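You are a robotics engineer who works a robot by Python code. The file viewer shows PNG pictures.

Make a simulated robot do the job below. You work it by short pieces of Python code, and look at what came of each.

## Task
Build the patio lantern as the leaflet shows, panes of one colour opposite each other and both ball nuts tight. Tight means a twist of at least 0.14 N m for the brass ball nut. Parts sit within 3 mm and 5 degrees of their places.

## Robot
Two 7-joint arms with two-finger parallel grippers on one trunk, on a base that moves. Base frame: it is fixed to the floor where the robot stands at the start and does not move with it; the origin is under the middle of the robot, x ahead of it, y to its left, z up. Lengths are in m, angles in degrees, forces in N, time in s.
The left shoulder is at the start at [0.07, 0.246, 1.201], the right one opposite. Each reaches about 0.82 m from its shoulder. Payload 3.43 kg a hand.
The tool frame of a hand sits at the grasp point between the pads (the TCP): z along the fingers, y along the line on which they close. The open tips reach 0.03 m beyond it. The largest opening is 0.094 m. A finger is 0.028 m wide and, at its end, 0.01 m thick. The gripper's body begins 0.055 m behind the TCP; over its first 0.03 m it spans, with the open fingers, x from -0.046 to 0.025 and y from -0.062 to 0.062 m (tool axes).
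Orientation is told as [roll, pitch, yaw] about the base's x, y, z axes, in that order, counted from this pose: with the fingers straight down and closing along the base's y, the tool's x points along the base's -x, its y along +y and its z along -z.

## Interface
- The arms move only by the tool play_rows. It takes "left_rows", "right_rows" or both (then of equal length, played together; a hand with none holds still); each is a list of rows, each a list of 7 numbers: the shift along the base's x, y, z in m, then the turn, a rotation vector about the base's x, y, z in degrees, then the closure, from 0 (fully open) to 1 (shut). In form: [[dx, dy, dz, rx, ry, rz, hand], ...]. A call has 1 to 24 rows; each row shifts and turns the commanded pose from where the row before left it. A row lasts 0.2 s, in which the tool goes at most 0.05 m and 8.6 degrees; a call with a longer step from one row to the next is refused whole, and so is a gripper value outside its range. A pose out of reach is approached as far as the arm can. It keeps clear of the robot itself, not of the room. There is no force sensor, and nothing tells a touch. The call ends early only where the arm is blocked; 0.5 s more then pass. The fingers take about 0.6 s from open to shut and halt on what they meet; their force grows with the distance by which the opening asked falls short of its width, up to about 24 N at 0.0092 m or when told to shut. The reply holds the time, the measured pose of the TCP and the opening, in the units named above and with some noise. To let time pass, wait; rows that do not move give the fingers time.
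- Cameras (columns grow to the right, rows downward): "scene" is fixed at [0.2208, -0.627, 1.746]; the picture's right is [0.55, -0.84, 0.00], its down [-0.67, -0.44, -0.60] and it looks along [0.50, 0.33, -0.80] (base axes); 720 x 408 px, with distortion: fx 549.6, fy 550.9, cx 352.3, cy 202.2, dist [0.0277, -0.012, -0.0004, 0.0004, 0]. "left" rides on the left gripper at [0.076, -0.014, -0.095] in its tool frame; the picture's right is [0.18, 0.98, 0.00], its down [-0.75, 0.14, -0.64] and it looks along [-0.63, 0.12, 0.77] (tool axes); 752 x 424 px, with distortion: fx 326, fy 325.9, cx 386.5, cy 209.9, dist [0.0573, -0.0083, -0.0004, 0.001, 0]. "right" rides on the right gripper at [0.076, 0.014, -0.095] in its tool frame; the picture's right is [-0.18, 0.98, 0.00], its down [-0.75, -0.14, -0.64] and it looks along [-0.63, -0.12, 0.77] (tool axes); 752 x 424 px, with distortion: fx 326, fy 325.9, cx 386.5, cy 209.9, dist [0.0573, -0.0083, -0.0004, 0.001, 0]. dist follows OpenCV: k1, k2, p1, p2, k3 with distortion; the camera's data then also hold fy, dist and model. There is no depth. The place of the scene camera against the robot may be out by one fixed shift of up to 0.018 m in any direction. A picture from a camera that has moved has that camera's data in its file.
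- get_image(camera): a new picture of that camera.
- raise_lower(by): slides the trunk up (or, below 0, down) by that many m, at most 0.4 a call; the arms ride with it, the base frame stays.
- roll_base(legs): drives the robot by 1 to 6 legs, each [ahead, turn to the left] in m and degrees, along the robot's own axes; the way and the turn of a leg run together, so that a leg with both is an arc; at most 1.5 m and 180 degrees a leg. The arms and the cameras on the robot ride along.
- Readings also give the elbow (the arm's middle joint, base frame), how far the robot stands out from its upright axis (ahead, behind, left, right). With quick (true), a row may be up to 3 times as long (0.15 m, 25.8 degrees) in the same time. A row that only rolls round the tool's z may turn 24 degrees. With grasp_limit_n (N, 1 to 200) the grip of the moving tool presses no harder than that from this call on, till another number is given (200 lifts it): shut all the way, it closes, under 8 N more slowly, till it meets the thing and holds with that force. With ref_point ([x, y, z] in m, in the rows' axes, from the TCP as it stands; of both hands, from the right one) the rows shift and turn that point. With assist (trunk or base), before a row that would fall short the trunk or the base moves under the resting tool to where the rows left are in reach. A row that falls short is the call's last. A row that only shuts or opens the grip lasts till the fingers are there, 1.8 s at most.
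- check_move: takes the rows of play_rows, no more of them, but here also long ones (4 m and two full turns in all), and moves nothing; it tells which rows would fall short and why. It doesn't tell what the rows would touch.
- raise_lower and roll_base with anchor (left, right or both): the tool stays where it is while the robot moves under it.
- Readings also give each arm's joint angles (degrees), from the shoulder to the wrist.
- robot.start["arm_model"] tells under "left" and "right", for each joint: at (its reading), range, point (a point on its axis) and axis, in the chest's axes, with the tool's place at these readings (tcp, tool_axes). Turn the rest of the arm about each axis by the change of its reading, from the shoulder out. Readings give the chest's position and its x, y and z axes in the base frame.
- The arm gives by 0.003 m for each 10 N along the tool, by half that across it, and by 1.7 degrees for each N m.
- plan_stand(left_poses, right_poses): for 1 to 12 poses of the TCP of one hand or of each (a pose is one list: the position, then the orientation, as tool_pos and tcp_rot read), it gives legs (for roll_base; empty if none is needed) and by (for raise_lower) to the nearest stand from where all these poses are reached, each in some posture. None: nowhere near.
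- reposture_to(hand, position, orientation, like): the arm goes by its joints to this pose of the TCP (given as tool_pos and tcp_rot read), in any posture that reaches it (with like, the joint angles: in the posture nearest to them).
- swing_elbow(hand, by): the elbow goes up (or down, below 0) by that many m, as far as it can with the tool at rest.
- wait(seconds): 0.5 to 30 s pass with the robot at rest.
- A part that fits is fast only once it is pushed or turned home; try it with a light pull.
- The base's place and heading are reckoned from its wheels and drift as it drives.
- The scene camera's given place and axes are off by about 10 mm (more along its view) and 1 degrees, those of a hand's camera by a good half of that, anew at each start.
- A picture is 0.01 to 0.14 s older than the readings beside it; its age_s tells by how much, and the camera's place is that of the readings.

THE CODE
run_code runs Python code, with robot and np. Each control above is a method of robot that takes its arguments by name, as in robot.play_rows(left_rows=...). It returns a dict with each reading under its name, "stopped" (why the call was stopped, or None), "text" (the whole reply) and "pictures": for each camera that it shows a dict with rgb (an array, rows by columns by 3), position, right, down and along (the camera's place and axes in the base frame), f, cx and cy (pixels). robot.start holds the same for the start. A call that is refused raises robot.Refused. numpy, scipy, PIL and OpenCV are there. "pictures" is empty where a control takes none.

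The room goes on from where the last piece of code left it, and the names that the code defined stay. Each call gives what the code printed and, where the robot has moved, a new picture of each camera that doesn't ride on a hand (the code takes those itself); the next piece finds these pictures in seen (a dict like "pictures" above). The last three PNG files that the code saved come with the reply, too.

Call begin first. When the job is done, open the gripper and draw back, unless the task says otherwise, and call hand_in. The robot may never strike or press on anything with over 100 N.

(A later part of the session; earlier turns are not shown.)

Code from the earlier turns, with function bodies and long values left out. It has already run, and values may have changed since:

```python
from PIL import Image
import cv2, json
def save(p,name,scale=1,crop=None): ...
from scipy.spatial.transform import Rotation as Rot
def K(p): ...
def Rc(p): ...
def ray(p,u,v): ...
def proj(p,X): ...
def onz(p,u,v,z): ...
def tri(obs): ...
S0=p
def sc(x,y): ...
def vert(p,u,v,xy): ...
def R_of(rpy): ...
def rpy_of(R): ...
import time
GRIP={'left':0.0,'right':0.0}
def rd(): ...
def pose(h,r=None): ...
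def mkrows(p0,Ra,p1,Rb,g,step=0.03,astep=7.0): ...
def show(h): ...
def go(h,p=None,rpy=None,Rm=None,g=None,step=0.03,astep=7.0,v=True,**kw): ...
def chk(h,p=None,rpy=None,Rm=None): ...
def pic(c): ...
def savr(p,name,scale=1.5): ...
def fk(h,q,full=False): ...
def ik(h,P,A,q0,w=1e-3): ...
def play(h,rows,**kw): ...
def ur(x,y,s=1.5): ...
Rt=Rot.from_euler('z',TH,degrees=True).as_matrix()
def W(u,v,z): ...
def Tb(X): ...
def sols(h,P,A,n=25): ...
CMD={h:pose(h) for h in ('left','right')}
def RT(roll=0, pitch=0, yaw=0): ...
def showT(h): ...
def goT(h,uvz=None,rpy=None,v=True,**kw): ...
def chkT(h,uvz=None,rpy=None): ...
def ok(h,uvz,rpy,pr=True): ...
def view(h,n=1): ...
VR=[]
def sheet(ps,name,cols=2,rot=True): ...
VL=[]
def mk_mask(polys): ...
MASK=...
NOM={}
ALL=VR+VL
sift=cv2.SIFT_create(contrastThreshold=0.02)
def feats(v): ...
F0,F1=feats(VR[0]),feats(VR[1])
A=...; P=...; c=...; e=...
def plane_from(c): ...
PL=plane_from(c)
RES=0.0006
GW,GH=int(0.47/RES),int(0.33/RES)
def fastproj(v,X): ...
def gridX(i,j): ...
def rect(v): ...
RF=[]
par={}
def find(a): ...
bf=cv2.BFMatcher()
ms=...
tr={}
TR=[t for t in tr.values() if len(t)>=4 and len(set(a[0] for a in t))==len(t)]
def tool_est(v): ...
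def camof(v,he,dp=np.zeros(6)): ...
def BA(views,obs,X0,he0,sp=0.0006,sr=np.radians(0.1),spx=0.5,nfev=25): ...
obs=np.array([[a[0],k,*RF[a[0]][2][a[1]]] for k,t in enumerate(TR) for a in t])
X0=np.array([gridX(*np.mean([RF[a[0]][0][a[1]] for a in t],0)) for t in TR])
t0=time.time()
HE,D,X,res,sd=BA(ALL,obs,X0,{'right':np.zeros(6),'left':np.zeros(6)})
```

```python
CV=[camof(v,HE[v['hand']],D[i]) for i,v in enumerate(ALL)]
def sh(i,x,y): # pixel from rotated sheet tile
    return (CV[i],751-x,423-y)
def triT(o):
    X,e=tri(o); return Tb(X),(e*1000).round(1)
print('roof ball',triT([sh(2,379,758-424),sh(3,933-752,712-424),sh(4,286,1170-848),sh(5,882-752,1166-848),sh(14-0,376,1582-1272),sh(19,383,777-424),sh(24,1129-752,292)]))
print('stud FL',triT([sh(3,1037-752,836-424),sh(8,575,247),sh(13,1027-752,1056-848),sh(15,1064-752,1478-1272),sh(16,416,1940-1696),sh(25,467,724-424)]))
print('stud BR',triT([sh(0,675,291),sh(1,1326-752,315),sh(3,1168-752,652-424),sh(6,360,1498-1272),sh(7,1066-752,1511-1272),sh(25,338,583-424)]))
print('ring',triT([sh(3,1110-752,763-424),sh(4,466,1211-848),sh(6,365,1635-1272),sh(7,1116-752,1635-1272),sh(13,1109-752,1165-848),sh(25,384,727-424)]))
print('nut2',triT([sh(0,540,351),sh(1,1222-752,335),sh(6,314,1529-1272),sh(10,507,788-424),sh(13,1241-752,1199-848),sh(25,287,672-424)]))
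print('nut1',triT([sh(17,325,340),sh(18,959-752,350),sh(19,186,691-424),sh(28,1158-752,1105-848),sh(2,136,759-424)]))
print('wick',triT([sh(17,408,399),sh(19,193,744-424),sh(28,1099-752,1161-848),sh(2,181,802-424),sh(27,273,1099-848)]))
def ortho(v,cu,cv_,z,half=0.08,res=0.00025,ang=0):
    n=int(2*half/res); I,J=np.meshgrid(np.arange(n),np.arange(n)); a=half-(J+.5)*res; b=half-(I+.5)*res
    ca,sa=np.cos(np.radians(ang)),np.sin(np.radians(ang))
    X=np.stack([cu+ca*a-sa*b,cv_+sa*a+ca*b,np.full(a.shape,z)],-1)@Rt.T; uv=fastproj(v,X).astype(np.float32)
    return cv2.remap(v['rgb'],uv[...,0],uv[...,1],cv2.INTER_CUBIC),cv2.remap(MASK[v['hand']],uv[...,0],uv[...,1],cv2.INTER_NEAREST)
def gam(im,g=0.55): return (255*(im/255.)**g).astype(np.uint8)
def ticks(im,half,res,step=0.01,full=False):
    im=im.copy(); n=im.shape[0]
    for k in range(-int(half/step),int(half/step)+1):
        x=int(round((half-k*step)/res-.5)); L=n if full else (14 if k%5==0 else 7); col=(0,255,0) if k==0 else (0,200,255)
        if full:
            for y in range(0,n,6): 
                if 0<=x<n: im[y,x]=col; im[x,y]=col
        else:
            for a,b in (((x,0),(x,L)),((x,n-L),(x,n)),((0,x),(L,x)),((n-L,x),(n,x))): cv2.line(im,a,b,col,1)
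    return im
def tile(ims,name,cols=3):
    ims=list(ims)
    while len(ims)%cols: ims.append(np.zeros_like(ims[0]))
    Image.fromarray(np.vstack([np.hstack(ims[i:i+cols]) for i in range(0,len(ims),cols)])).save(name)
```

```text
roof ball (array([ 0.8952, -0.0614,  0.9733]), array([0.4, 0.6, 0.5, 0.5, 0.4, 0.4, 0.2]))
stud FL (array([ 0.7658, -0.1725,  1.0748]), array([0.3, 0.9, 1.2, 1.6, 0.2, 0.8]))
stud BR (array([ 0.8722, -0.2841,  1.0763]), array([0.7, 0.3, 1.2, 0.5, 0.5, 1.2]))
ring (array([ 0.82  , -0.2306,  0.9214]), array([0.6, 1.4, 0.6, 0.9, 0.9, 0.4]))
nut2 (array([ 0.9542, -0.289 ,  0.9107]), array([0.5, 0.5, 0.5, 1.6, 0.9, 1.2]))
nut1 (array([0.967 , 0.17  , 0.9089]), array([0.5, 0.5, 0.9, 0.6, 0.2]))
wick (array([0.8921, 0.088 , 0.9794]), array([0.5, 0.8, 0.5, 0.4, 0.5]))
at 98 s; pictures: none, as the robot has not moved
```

```python
def fuse(idx,cu,cv_,z,half,res,ang=0,views=None):
    acc=[]
    for v in (views or [CV[i] for i in idx]):
        im,m=ortho(v,cu,cv_,z,half,res,ang); im=im.astype(float); im[m==0]=np.nan; acc.append(im)
    import warnings; warnings.simplefilter('ignore')
    return np.nan_to_num(np.nanmedian(acc,0)).astype(np.uint8)
idx=[3,6,7,11,13,15,16,25]
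tile([ticks(gam(fuse(idx,0.819,-0.2283,z,0.085,0.00023)),0.085,0.00023) for z in (1.064,0.912)],'a.png',2)
def crop(v,uvz,r=40,s=6,g=0.55,marks=None,rot=True):
    c=fastproj(v,np.array([W(*uvz)]))[0]; n=int(2*r*s); I,J=np.meshgrid(np.arange(n),np.arange(n)); sg=-1 if rot else 1
    im=cv2.remap(v['rgb'],(c[0]+sg*(I-n/2)/s).astype(np.float32),(c[1]+sg*(J-n/2)/s).astype(np.float32),cv2.INTER_CUBIC); im=gam(im,g)
    for pl in (marks or []):
        pl=np.atleast_2d(np.array(pl,float)); q=(fastproj(v,pl@Rt.T)-c)*sg*s+n/2
        if len(q)==1: cv2.circle(im,tuple(int(x) for x in q[0]*16),32,(0,255,0),-1,cv2.LINE_AA,4)
        else: cv2.polylines(im,[(q*16).astype(np.int32)],False,(0,255,0),1,cv2.LINE_AA,4)
    return im
tile([crop(CV[i],p,25,7) for i,p in [(13,(0.766,-0.283,1.064)),(13,(0.872,-0.174,1.064)),(13,(0.872,-0.283,1.064)),(13,(0.766,-0.174,1.064)),(19,(0.872,-0.174,1.064)),(0,(0.872,-0.174,1.064)),(0,(0.872,-0.283,1.064)),(12,(0.872,-0.174,1.064))]],'b.png',4)
```

```text
at 98 s; pictures: a.png, b.png
```

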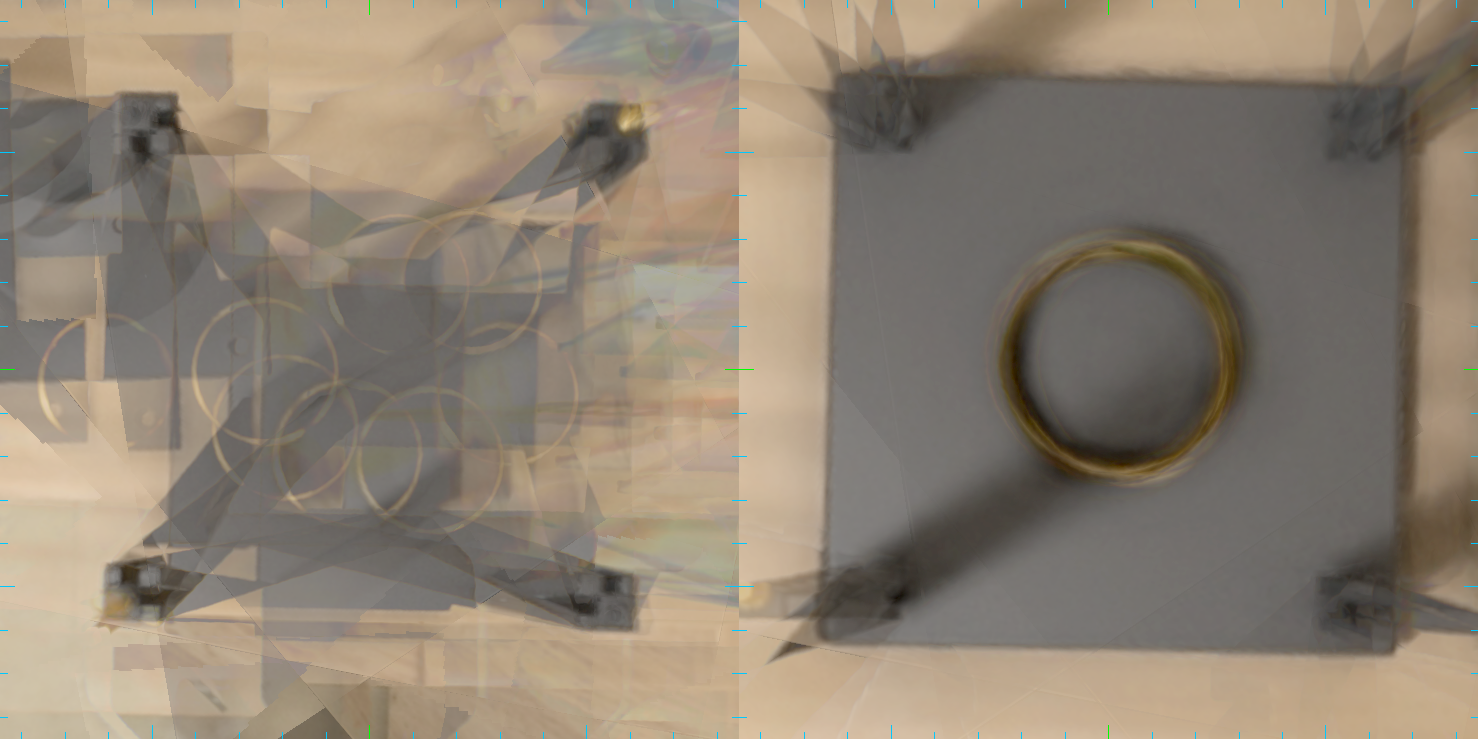

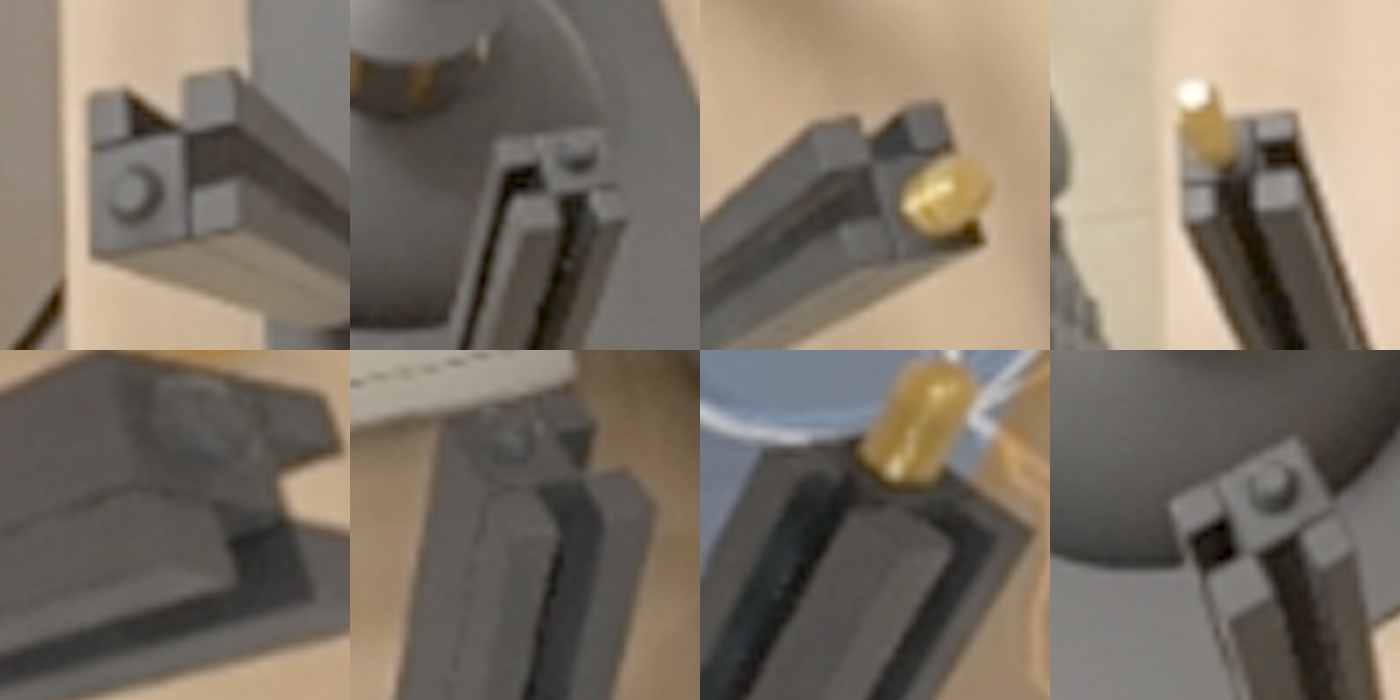

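```python
idx=[3,4,6,7,11,13,15,16,25,8,9,23]
ci=[2,4,19,20,21,22,27,28,14]
tile([ticks(gam(fuse(idx,0.8205,-0.231,z,0.04,0.00016)),0.04,0.00016) for z in (0.918,0.922,0.926)]+[ticks(gam(fuse(ci,0.892,0.088,z,0.04,0.00016),1.5),0.04,0.00016) for z in (0.972,0.976,0.98)],'a.png',3)
def circ(cu,cv_,z,r,n=48): a=np.linspace(0,2*np.pi,n); return np.c_[cu+r*np.cos(a),cv_+r*np.sin(a),np.full(n,z)]
tile([crop(CV[i],(0.892,0.088,0.945),62,4,1.2,[circ(0.892,0.088,0.976,0.021),circ(0.892,0.088,0.901,0.021)]) for i in (19,27,28,14,2,22)],'b.png',3)
```

```text
at 98 s; pictures: a.png, b.png
```

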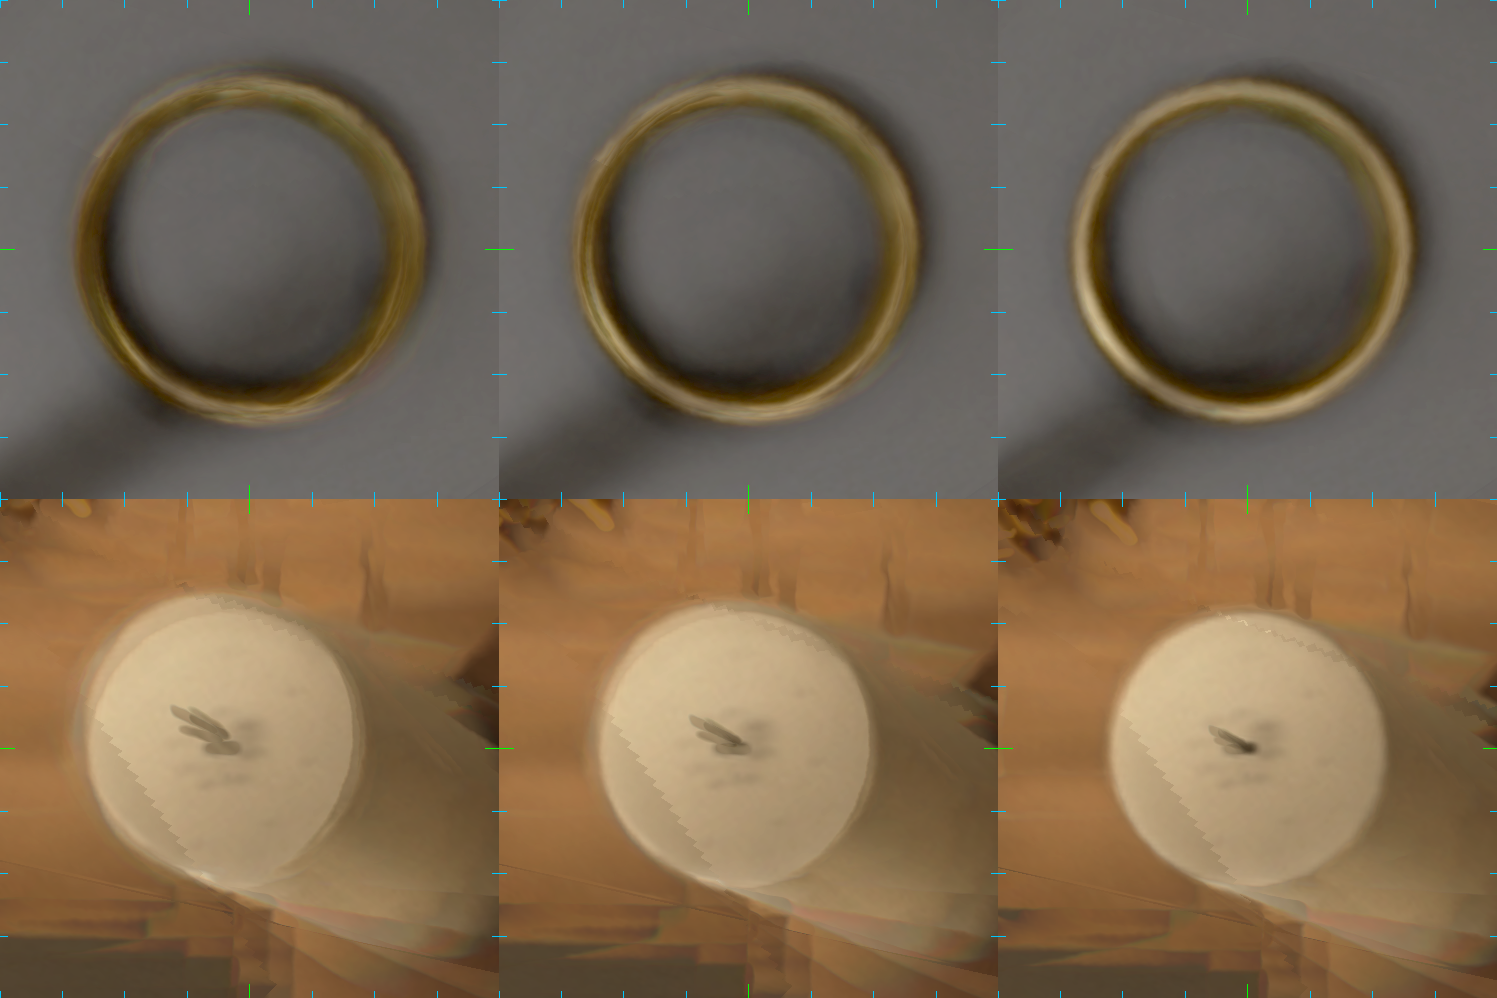

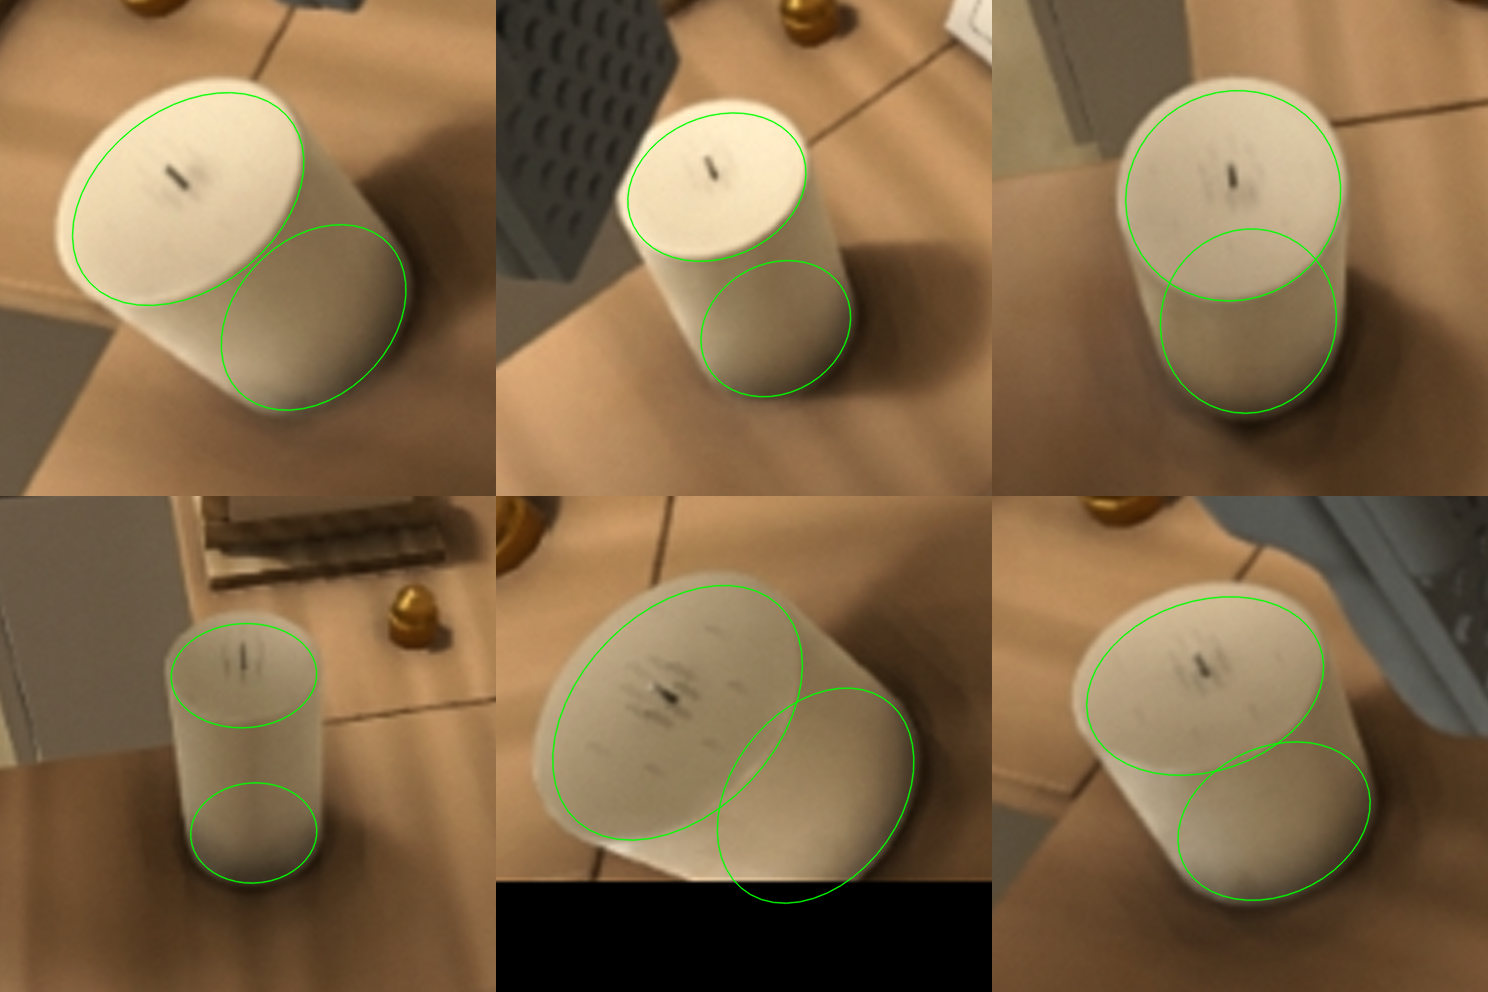

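```python
def cview(h,n=3):
    # calibrated view with averaged pose readings
    ps=[];Rs=[];ims=[]
    for i in range(n):
        v=view(h); p,Rm=tool_est(v); ps.append(p);Rs.append(Rm); ims.append(v['rgb'].astype(float))
    v['te']=(np.mean(ps,0),Rot.from_matrix(Rs).mean().as_matrix()); v['rgb']=np.mean(ims,0).round().astype(np.uint8)
    return camof(v,HE[h])
def teT(v): return Tb(v['te'][0]),rpy_of(Rt.T@v['te'][1]).round(2)
def gval(w): return float(np.clip(1-w/0.094,0,1))
def grip(h,g,n=1,**kw):
    r=play(h,[[0,0,0,0,0,0,g]]*n,**kw); print(h,'opening',r[h+'_opening']); return r
def servo(h,uvz,rpy=None,n=3,it=2,tol=0.0004):
    # trim the commanded pose so the averaged reading meets the target
    for k in range(it):
        rs=[pose(h,rd()) for i in range(n)]; p=np.mean([a[0] for a in rs],0); e=W(*uvz)-p
        Rm=Rot.from_matrix([a[1] for a in rs]).mean().as_matrix()
        rv=Rot.from_matrix(RT(*rpy)@Rm.T).as_rotvec(degrees=True) if rpy is not None else np.zeros(3)
        print(' err mm',(Tb(e)*1000).round(1),'deg',Tb(rv).round(2))
        if np.linalg.norm(e)<tol and np.linalg.norm(rv)<0.15: break
        if np.linalg.norm(e)>0.008: print('too large, not trimmed'); break
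        play(h,[[*map(float,e),*map(float,rv),GRIP[h]]])
goT('left',(0.8896,0.088,1.05),(0,-7,0),g=gval(0.075))
servo('left',(0.8896,0.088,1.05),(0,-7,0))
v=cview('left'); print(teT(v))
tile([crop(v,(0.892,0.088,0.98),130,3,1.2,[circ(0.892,0.088,0.98,0.022),circ(0.892,0.088,0.9,0.022)])],'a.png',1)
```

```text
left t 99.7 uvz [0.8937 0.0859 1.0503] rpy [-0.  -7.   0.2] open 0.0752 q [120.9, 34.6, 48.9, 97.5, -51.5, -73.3, 71.9]
 err mm [-3.9  2.4 -0.7] deg [-0.1   0.1  -0.01]
 err mm [2.2 0.3 1. ] deg [-0.1   0.1  -0.01]
(array([0.89  , 0.0895, 1.0509]), array([-0.24, -6.82,  0.04]))
at 106 s; pictures: scene, a.png
```

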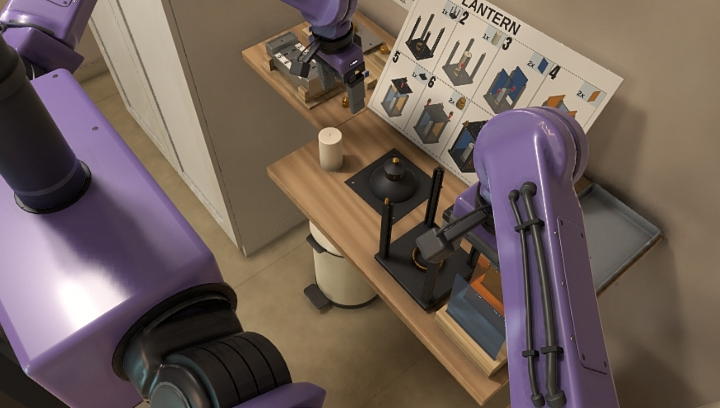

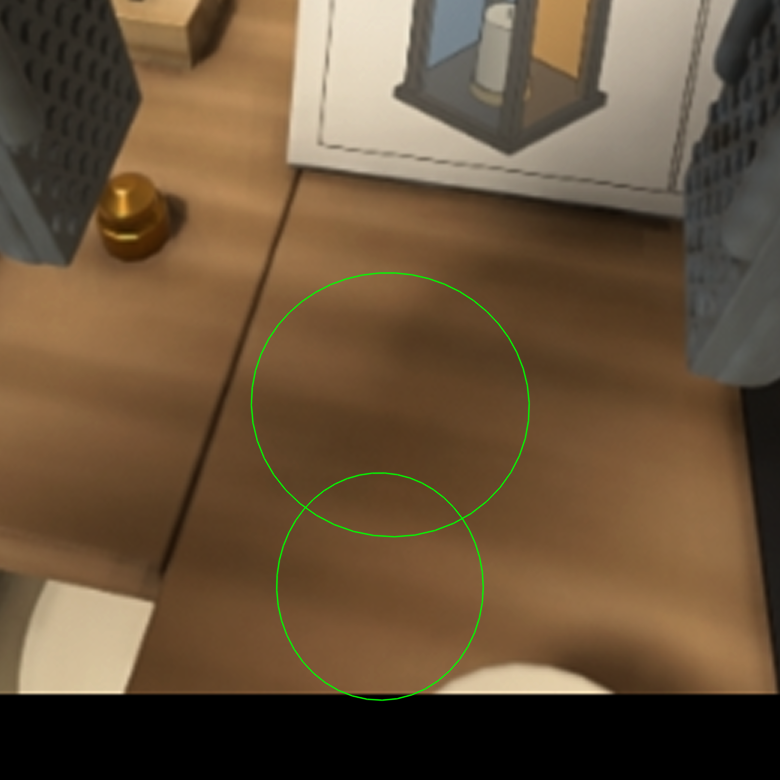

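```python
goT('left',(0.84,0.07,1.10),(0,0,0))
v1=cview('left',2)
goT('left',(0.82,0.06,1.10),(0,0,-45))
v2=cview('left',2)
S1=pic('scene')
sheet([v1,v2],'a.png')
d=np.abs(S1['rgb'].astype(float)/S1['rgb'][250:,220:330].mean()-S0['rgb']/S0['rgb'][250:,220:330].mean()).mean(2)
Image.fromarray(np.clip(d*400,0,255).astype(np.uint8)).resize((1440,816)).save('b.png')
print(Tb(onz(S0,343,114,0.99)),Tb(onz(S1,330.5,134,0.99)))
```

```text
left t 106.7 uvz [0.8421 0.0651 1.1012] rpy [ 0.2 -0.2  0.1] open 0.0752 q [128.9, 35.0, 50.1, 103.5, -37.8, -83.4, 76.7]
left t 109.6 uvz [0.8221 0.0575 1.0997] rpy [  0.2  -0.2 -45. ] open 0.0752 q [122.9, 39.5, 59.0, 107.6, -42.1, -89.4, 40.0]
[0.8745 0.0847 0.99  ] [0.8232 0.0578 0.99  ]
at 111 s; pictures: scene, a.png, b.png
```

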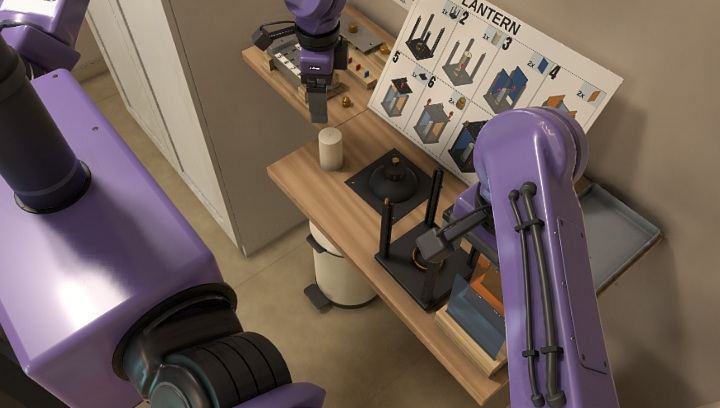

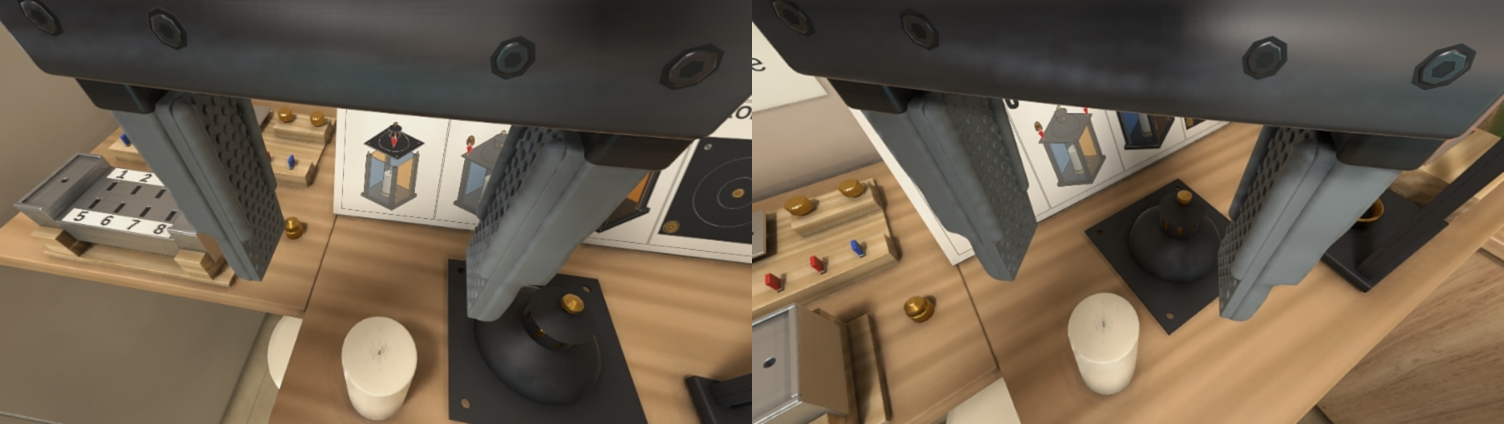

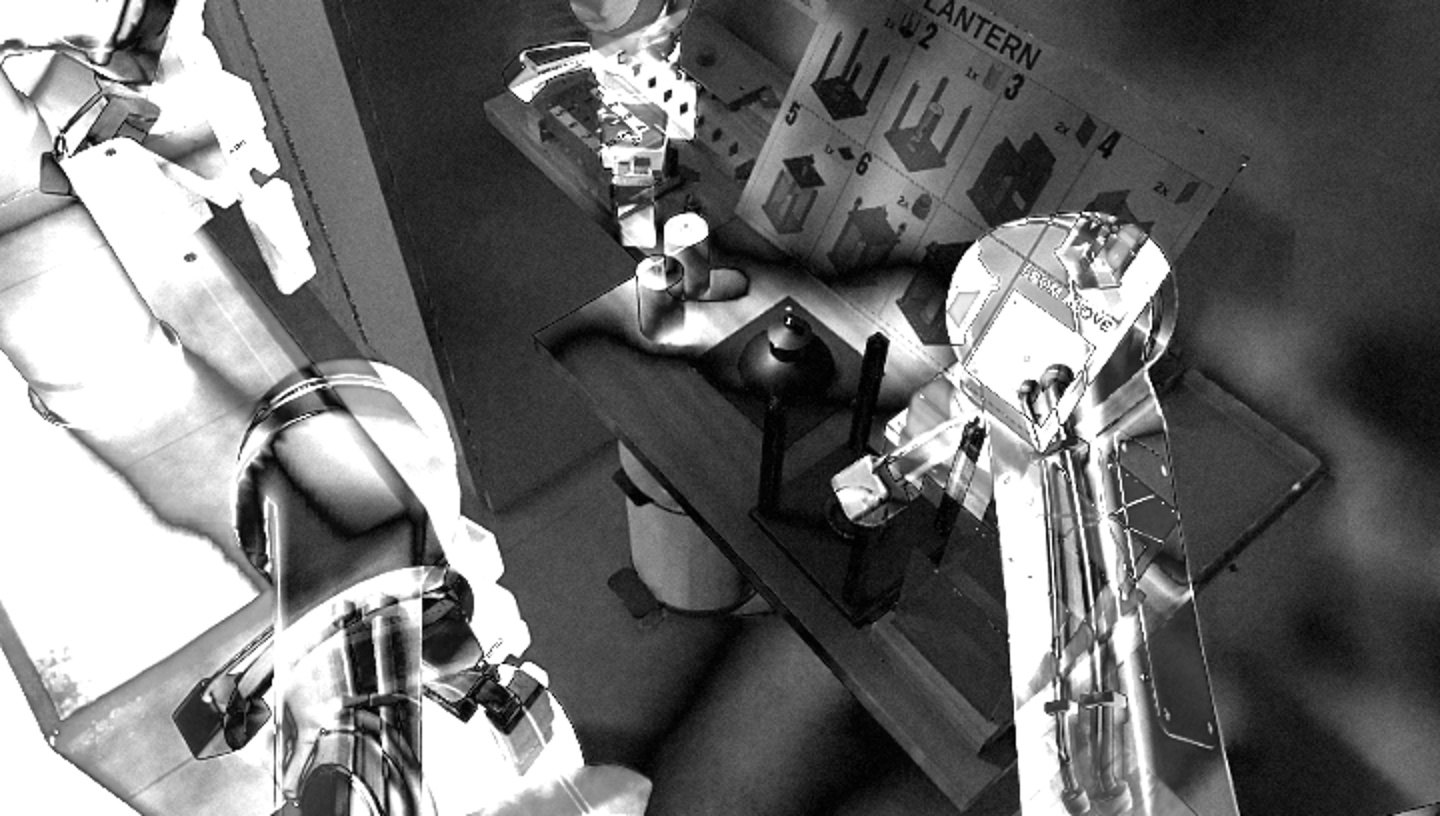

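```python
def px(v,x,y): return (v,751-x,423-y)
print(triT([px(v1,379.5,354),px(v2,1103.5-752,326.5)]),Tb(onz(*px(v1,379.5,354),0.98)),Tb(onz(*px(v2,1103.5-752,326.5),0.98)))
def servo(h,uvz,rpy=None,n=3,it=2,tol=0.0005,gain=0.8):
    for k in range(it):
        rs=[pose(h,rd()) for i in range(n)]; p=np.mean([a[0] for a in rs],0); e=W(*uvz)-p
        Rm=Rot.from_matrix([a[1] for a in rs]).mean().as_matrix()
        rv=Rot.from_matrix(RT(*rpy)@Rm.T).as_rotvec(degrees=True) if rpy is not None else np.zeros(3)
        print(' err mm',(Tb(e)*1000).round(1),'deg',Tb(rv).round(2))
        if np.linalg.norm(e)<tol and np.linalg.norm(rv)<0.15: break
        if np.linalg.norm(e)>0.008: print('too large, not trimmed'); break
        keep=CMD[h]; play(h,[[*map(float,e*gain),*map(float,rv*gain),GRIP[h]]]); CMD[h]=keep
c=(Tb(onz(*px(v1,379.5,354),0.98))+Tb(onz(*px(v2,1103.5-752,326.5),0.98)))/2
CAND=c
goT('left',(c[0]-0.0024,c[1],1.04),(0,-7,0))
servo('left',(c[0]-0.0024,c[1],1.04),(0,-7,0))
v=cview('left'); print(teT(v))
tile([crop(v,(c[0],c[1],0.98),130,3,1.2,[circ(c[0],c[1],0.98,0.022),circ(c[0],c[1],0.9,0.022),[c]])],'a.png',1)
```

```text
(array([0.8398, 0.0588, 0.9713]), array([0., 0.])) [0.8372 0.0586 0.98  ] [0.8369 0.0603 0.98  ]
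left t 112.6 uvz [0.8386 0.0565 1.0394] rpy [ 0.2 -7.  -0.2] open 0.0752 q [123.7, 34.9, 48.2, 109.7, -56.5, -70.5, 82.5]
 err mm [-4.   3.1  0.6] deg [-0.2   0.    0.28]
 err mm [ 1.1  0.1 -0.2] deg [-0.2  -0.   -0.32]
(array([0.8339, 0.0596, 1.0405]), array([-0.29, -6.75, -0.14]))
at 118 s; pictures: scene, a.png
```

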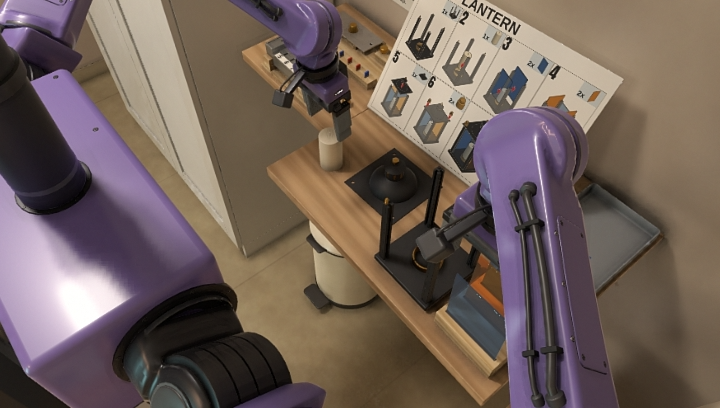

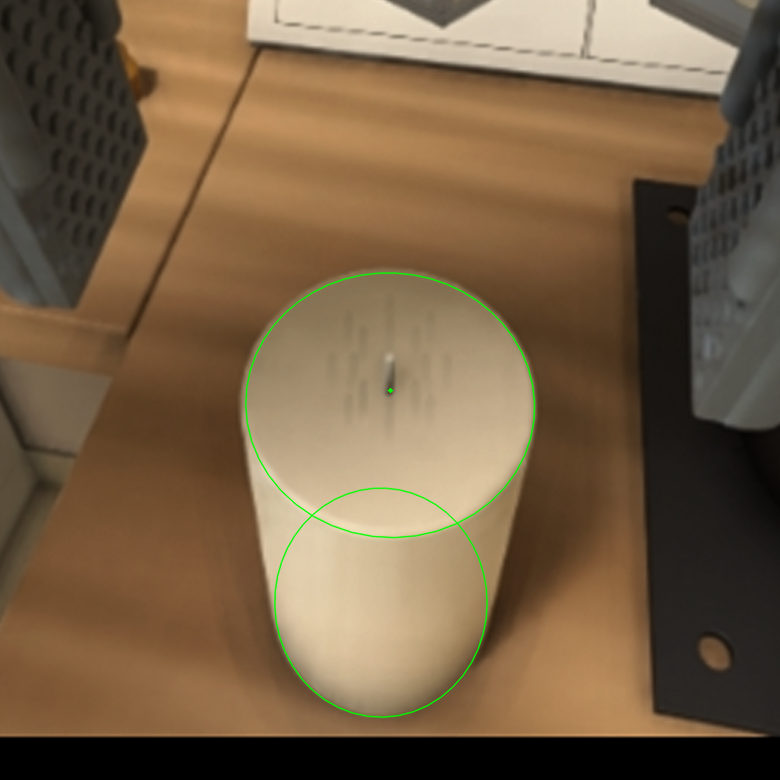

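```python
goT('left',(c[0]-0.0024,c[1],0.99),(0,-7,0),step=0.015)
servo('left',(c[0]-0.0024,c[1],0.99),(0,-7,0))
v=cview('left',2); a=crop(v,(c[0],c[1],0.98),150,2.5,1.2,[circ(c[0],c[1],0.98,0.022),circ(c[0],c[1],0.9,0.022),[c]])
grip('left',1.0,grasp_limit_n=16); rd()
v=cview('left',2); print(teT(v),v['open']); VG=v
b=crop(v,(c[0],c[1],0.98),150,2.5,1.2,[circ(c[0],c[1],0.98,0.022),circ(c[0],c[1],0.9,0.022),[c]])
tile([a,b],'a.png',2)
```

```text
left t 119.5 uvz [0.8345 0.0621 0.9905] rpy [-0.2 -6.6 -0.1] open 0.0752 q [117.7, 34.7, 46.7, 109.1, -64.0, -65.3, 83.2]
 err mm [-0.3 -1.6 -0.5] deg [ 0.2  -0.3   0.12]
 err mm [ 0.3  0.4 -1.9] deg [0.1  0.27 0.15]
left opening 0.0437
(array([0.8354, 0.0596, 0.989 ]), array([ 0.21, -7.  ,  0.28])) 0.0436
at 128 s; pictures: scene, a.png
```

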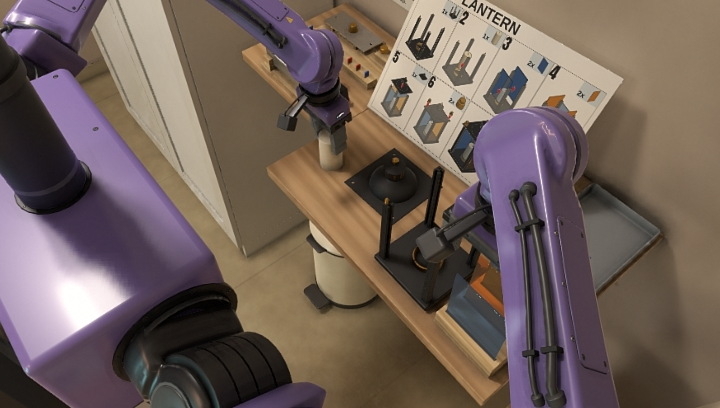

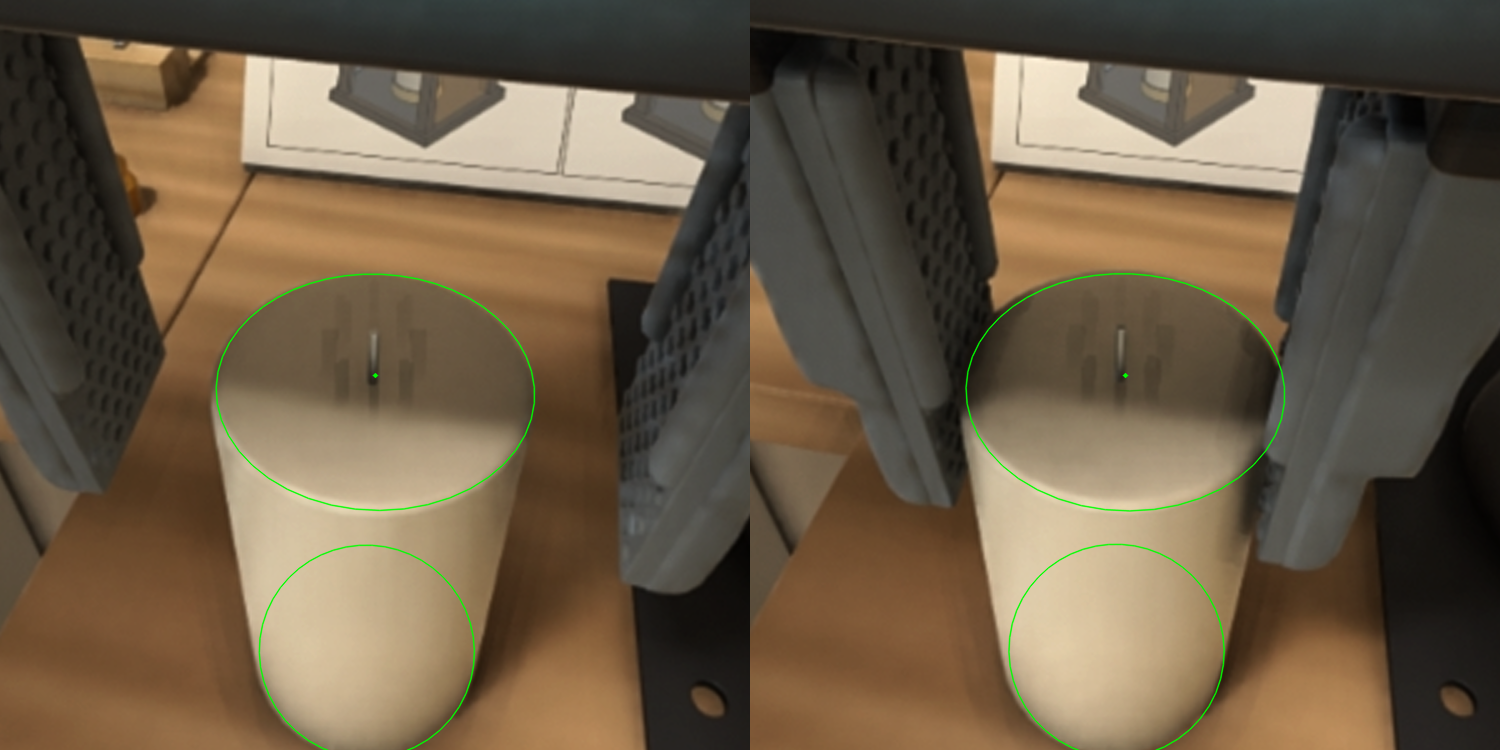

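```python
goT('right',(0.69,-0.38,1.16),(0,0,40))
goT('left',(c[0]-0.0024,c[1],1.19),(0,-7,0))
RING=np.array([0.8205,-0.2304])
off=teT(VG)[0][:2]-(c[:2]+np.array([0,0.0004])); print(off)
tg=RING+off
goT('left',(tg[0],tg[1],1.19),(0,-7,0))
servo('left',(tg[0],tg[1],1.19),(0,-7,0))
v=cview('left',2); w=cview('right',2); print(teT(v))
def zc(v): return teT(v)[0][2]-0.989
mk=[circ(*RING,0.926,0.024),circ(*RING,0.9+zc(v),0.022),circ(*RING,0.98+zc(v),0.022)]
tile([crop(v,(*RING,1.05),150,2.5,0.8,mk),crop(w,(*RING,1.0),150,2.5,0.8,mk)],'a.png',2)
```

```text
right t 129.8 uvz [ 0.6917 -0.3813  1.1585] rpy [ 0.2 -0.2 40. ] open 0.094 q [139.5, 83.4, 60.0, 134.8, -29.3, -124.1, 54.5]
left t 131.8 uvz [0.8329 0.0603 1.1908] rpy [ 0.3 -6.9  0.2] open 0.0436 q [139.4, 36.7, 53.7, 105.8, -33.1, -90.0, 81.3]
[-0.0017 -0.0002]
left t 134.4 uvz [ 0.8178 -0.2321  1.188 ] rpy [ 0.2 -7.   0.2] open 0.0436 q [129.0, -13.4, 64.7, 65.2, -19.3, -92.9, 94.8]
 err mm [-0.   1.5  0.6] deg [-0.3  -0.   -0.24]
 err mm [-0.3 -0.5  0.2] deg [-0.3  -0.   -0.24]
(array([ 0.8191, -0.2302,  1.1898]), array([-0.52, -7.04, -0.09]))
at 140 s; pictures: scene, a.png
```

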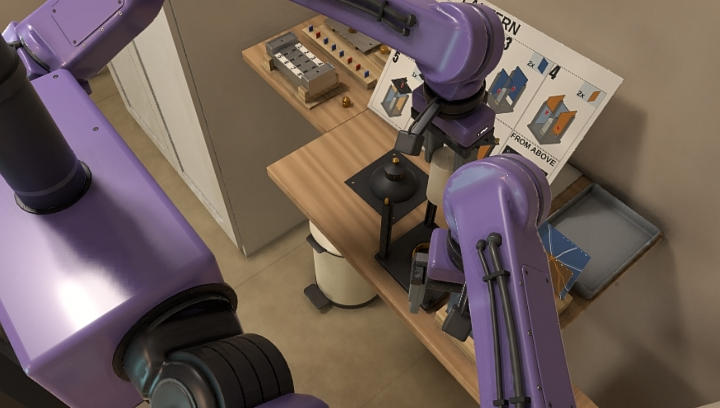

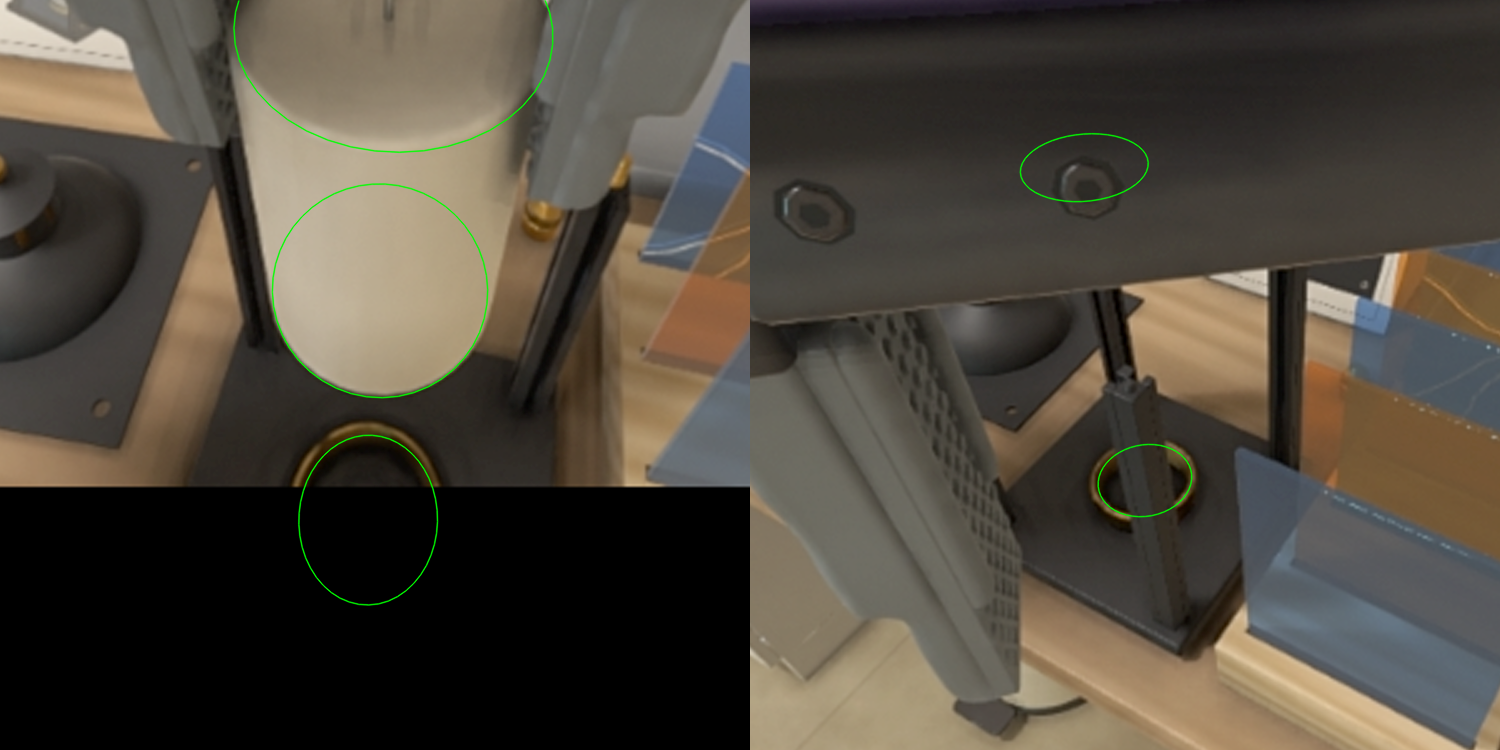

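```python
goT('left',(tg[0],tg[1],1.06),(0,-7,0),step=0.02)
goT('left',(tg[0],tg[1],1.022),(0,-7,0),step=0.008)
servo('left',(tg[0],tg[1],1.022),(0,-7,0))
v=cview('left',2); w=cview('right',2); print(teT(v))
mk=[circ(*RING,0.926,0.024),circ(*RING,0.9+zc(v),0.022),circ(*RING,0.98+zc(v),0.022)]
tile([crop(v,(*RING,0.96),100,3.75,0.8,mk),crop(w,(*RING,0.98),75,5,0.8,mk)],'a.png',2)
```

```text
left t 142.5 uvz [ 0.8183 -0.2282  1.0604] rpy [-0.5 -7.  -0. ] open 0.0436 q [119.6, -15.0, 57.0, 72.5, -32.8, -74.1, 92.8]
left t 143.9 uvz [ 0.8189 -0.2288  1.0215] rpy [-0.5 -7.  -0. ] open 0.0436 q [115.3, -16.3, 54.7, 72.0, -37.1, -70.1, 92.9]
 err mm [-0.  -1.7  0.2] deg [0.5  0.   0.06]
 err mm [1.7 0.6 0.5] deg [-0.2  -0.1   0.18]
(array([ 0.8191, -0.2298,  1.0218]), array([-0.16, -7.34, -0.16]))
at 150 s; pictures: scene, a.png
```

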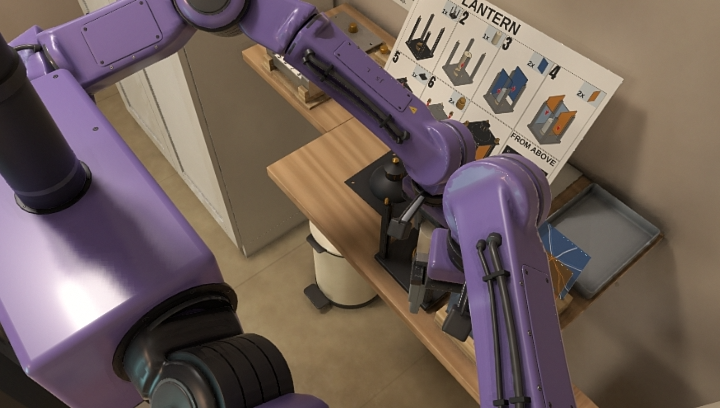

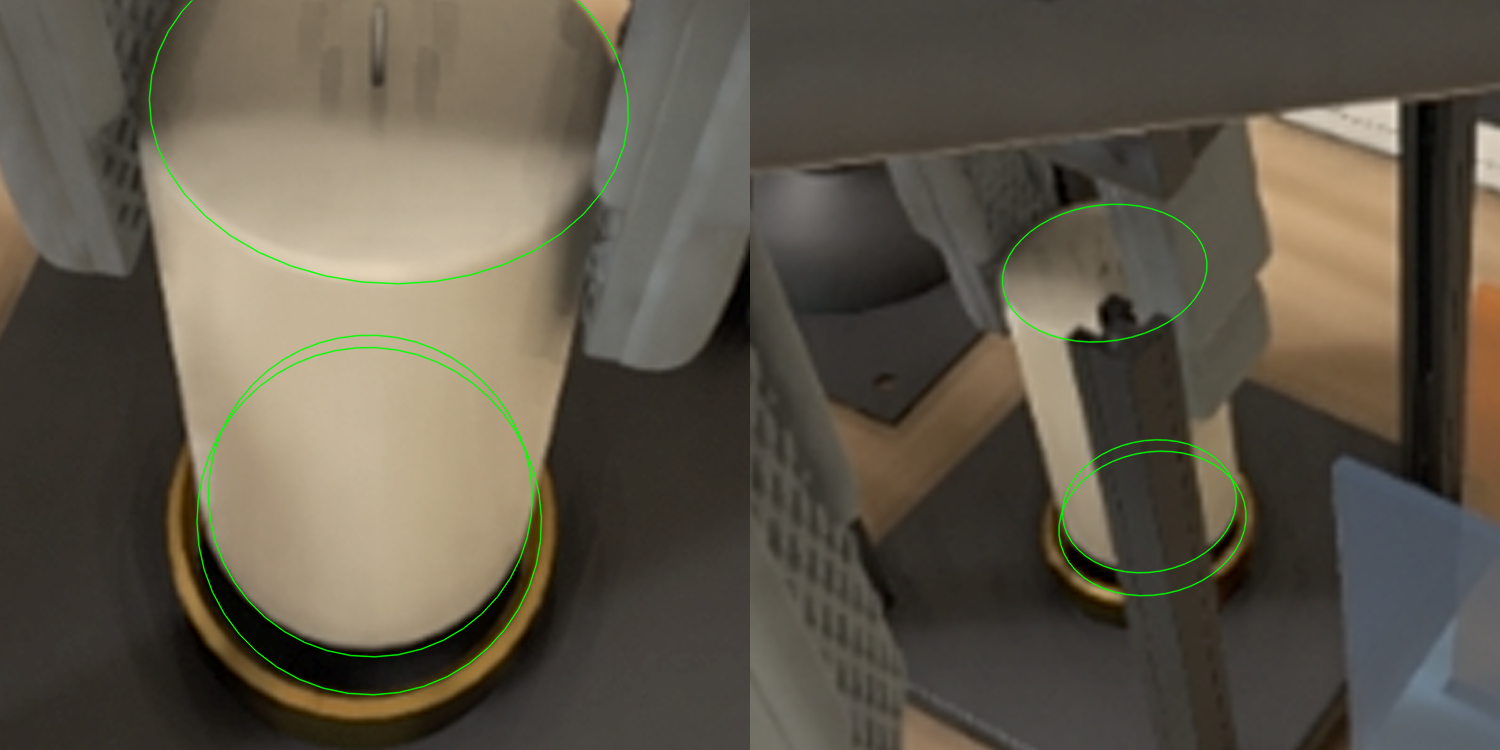

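```python
tg2=tg+np.array([-0.0005,-0.0007])
goT('left',(tg2[0],tg2[1],1.008),(0,-7,0),step=0.003)
v=cview('left',1); a=crop(v,(*RING,0.96),100,3.75,0.8,[circ(*RING,0.926,0.024),circ(*RING,0.98+zc(v),0.022)])
goT('left',(tg2[0],tg2[1],1.001),(0,-7,0),step=0.002)
v=cview('left',2); print(teT(v))
tile([a,crop(v,(*RING,0.96),100,3.75,0.8,[circ(*RING,0.926,0.024),circ(*RING,0.98+zc(v),0.022)])],'a.png',2)
```

```text
left t 151.8 uvz [ 0.8186 -0.2325  1.0083] rpy [ 0.1 -7.3 -0.1] open 0.0436 q [114.0, -18.0, 53.2, 70.6, -37.5, -69.2, 92.7]
left t 153.3 uvz [ 0.819  -0.2314  1.0033] rpy [ 0.  -7.1 -0.2] open 0.0436 q [112.8, -17.5, 53.9, 70.4, -39.0, -69.7, 93.3]
(array([ 0.8194, -0.2314,  1.003 ]), array([-0.02, -7.2 , -0.19]))
at 154 s; pictures: scene, a.png
```

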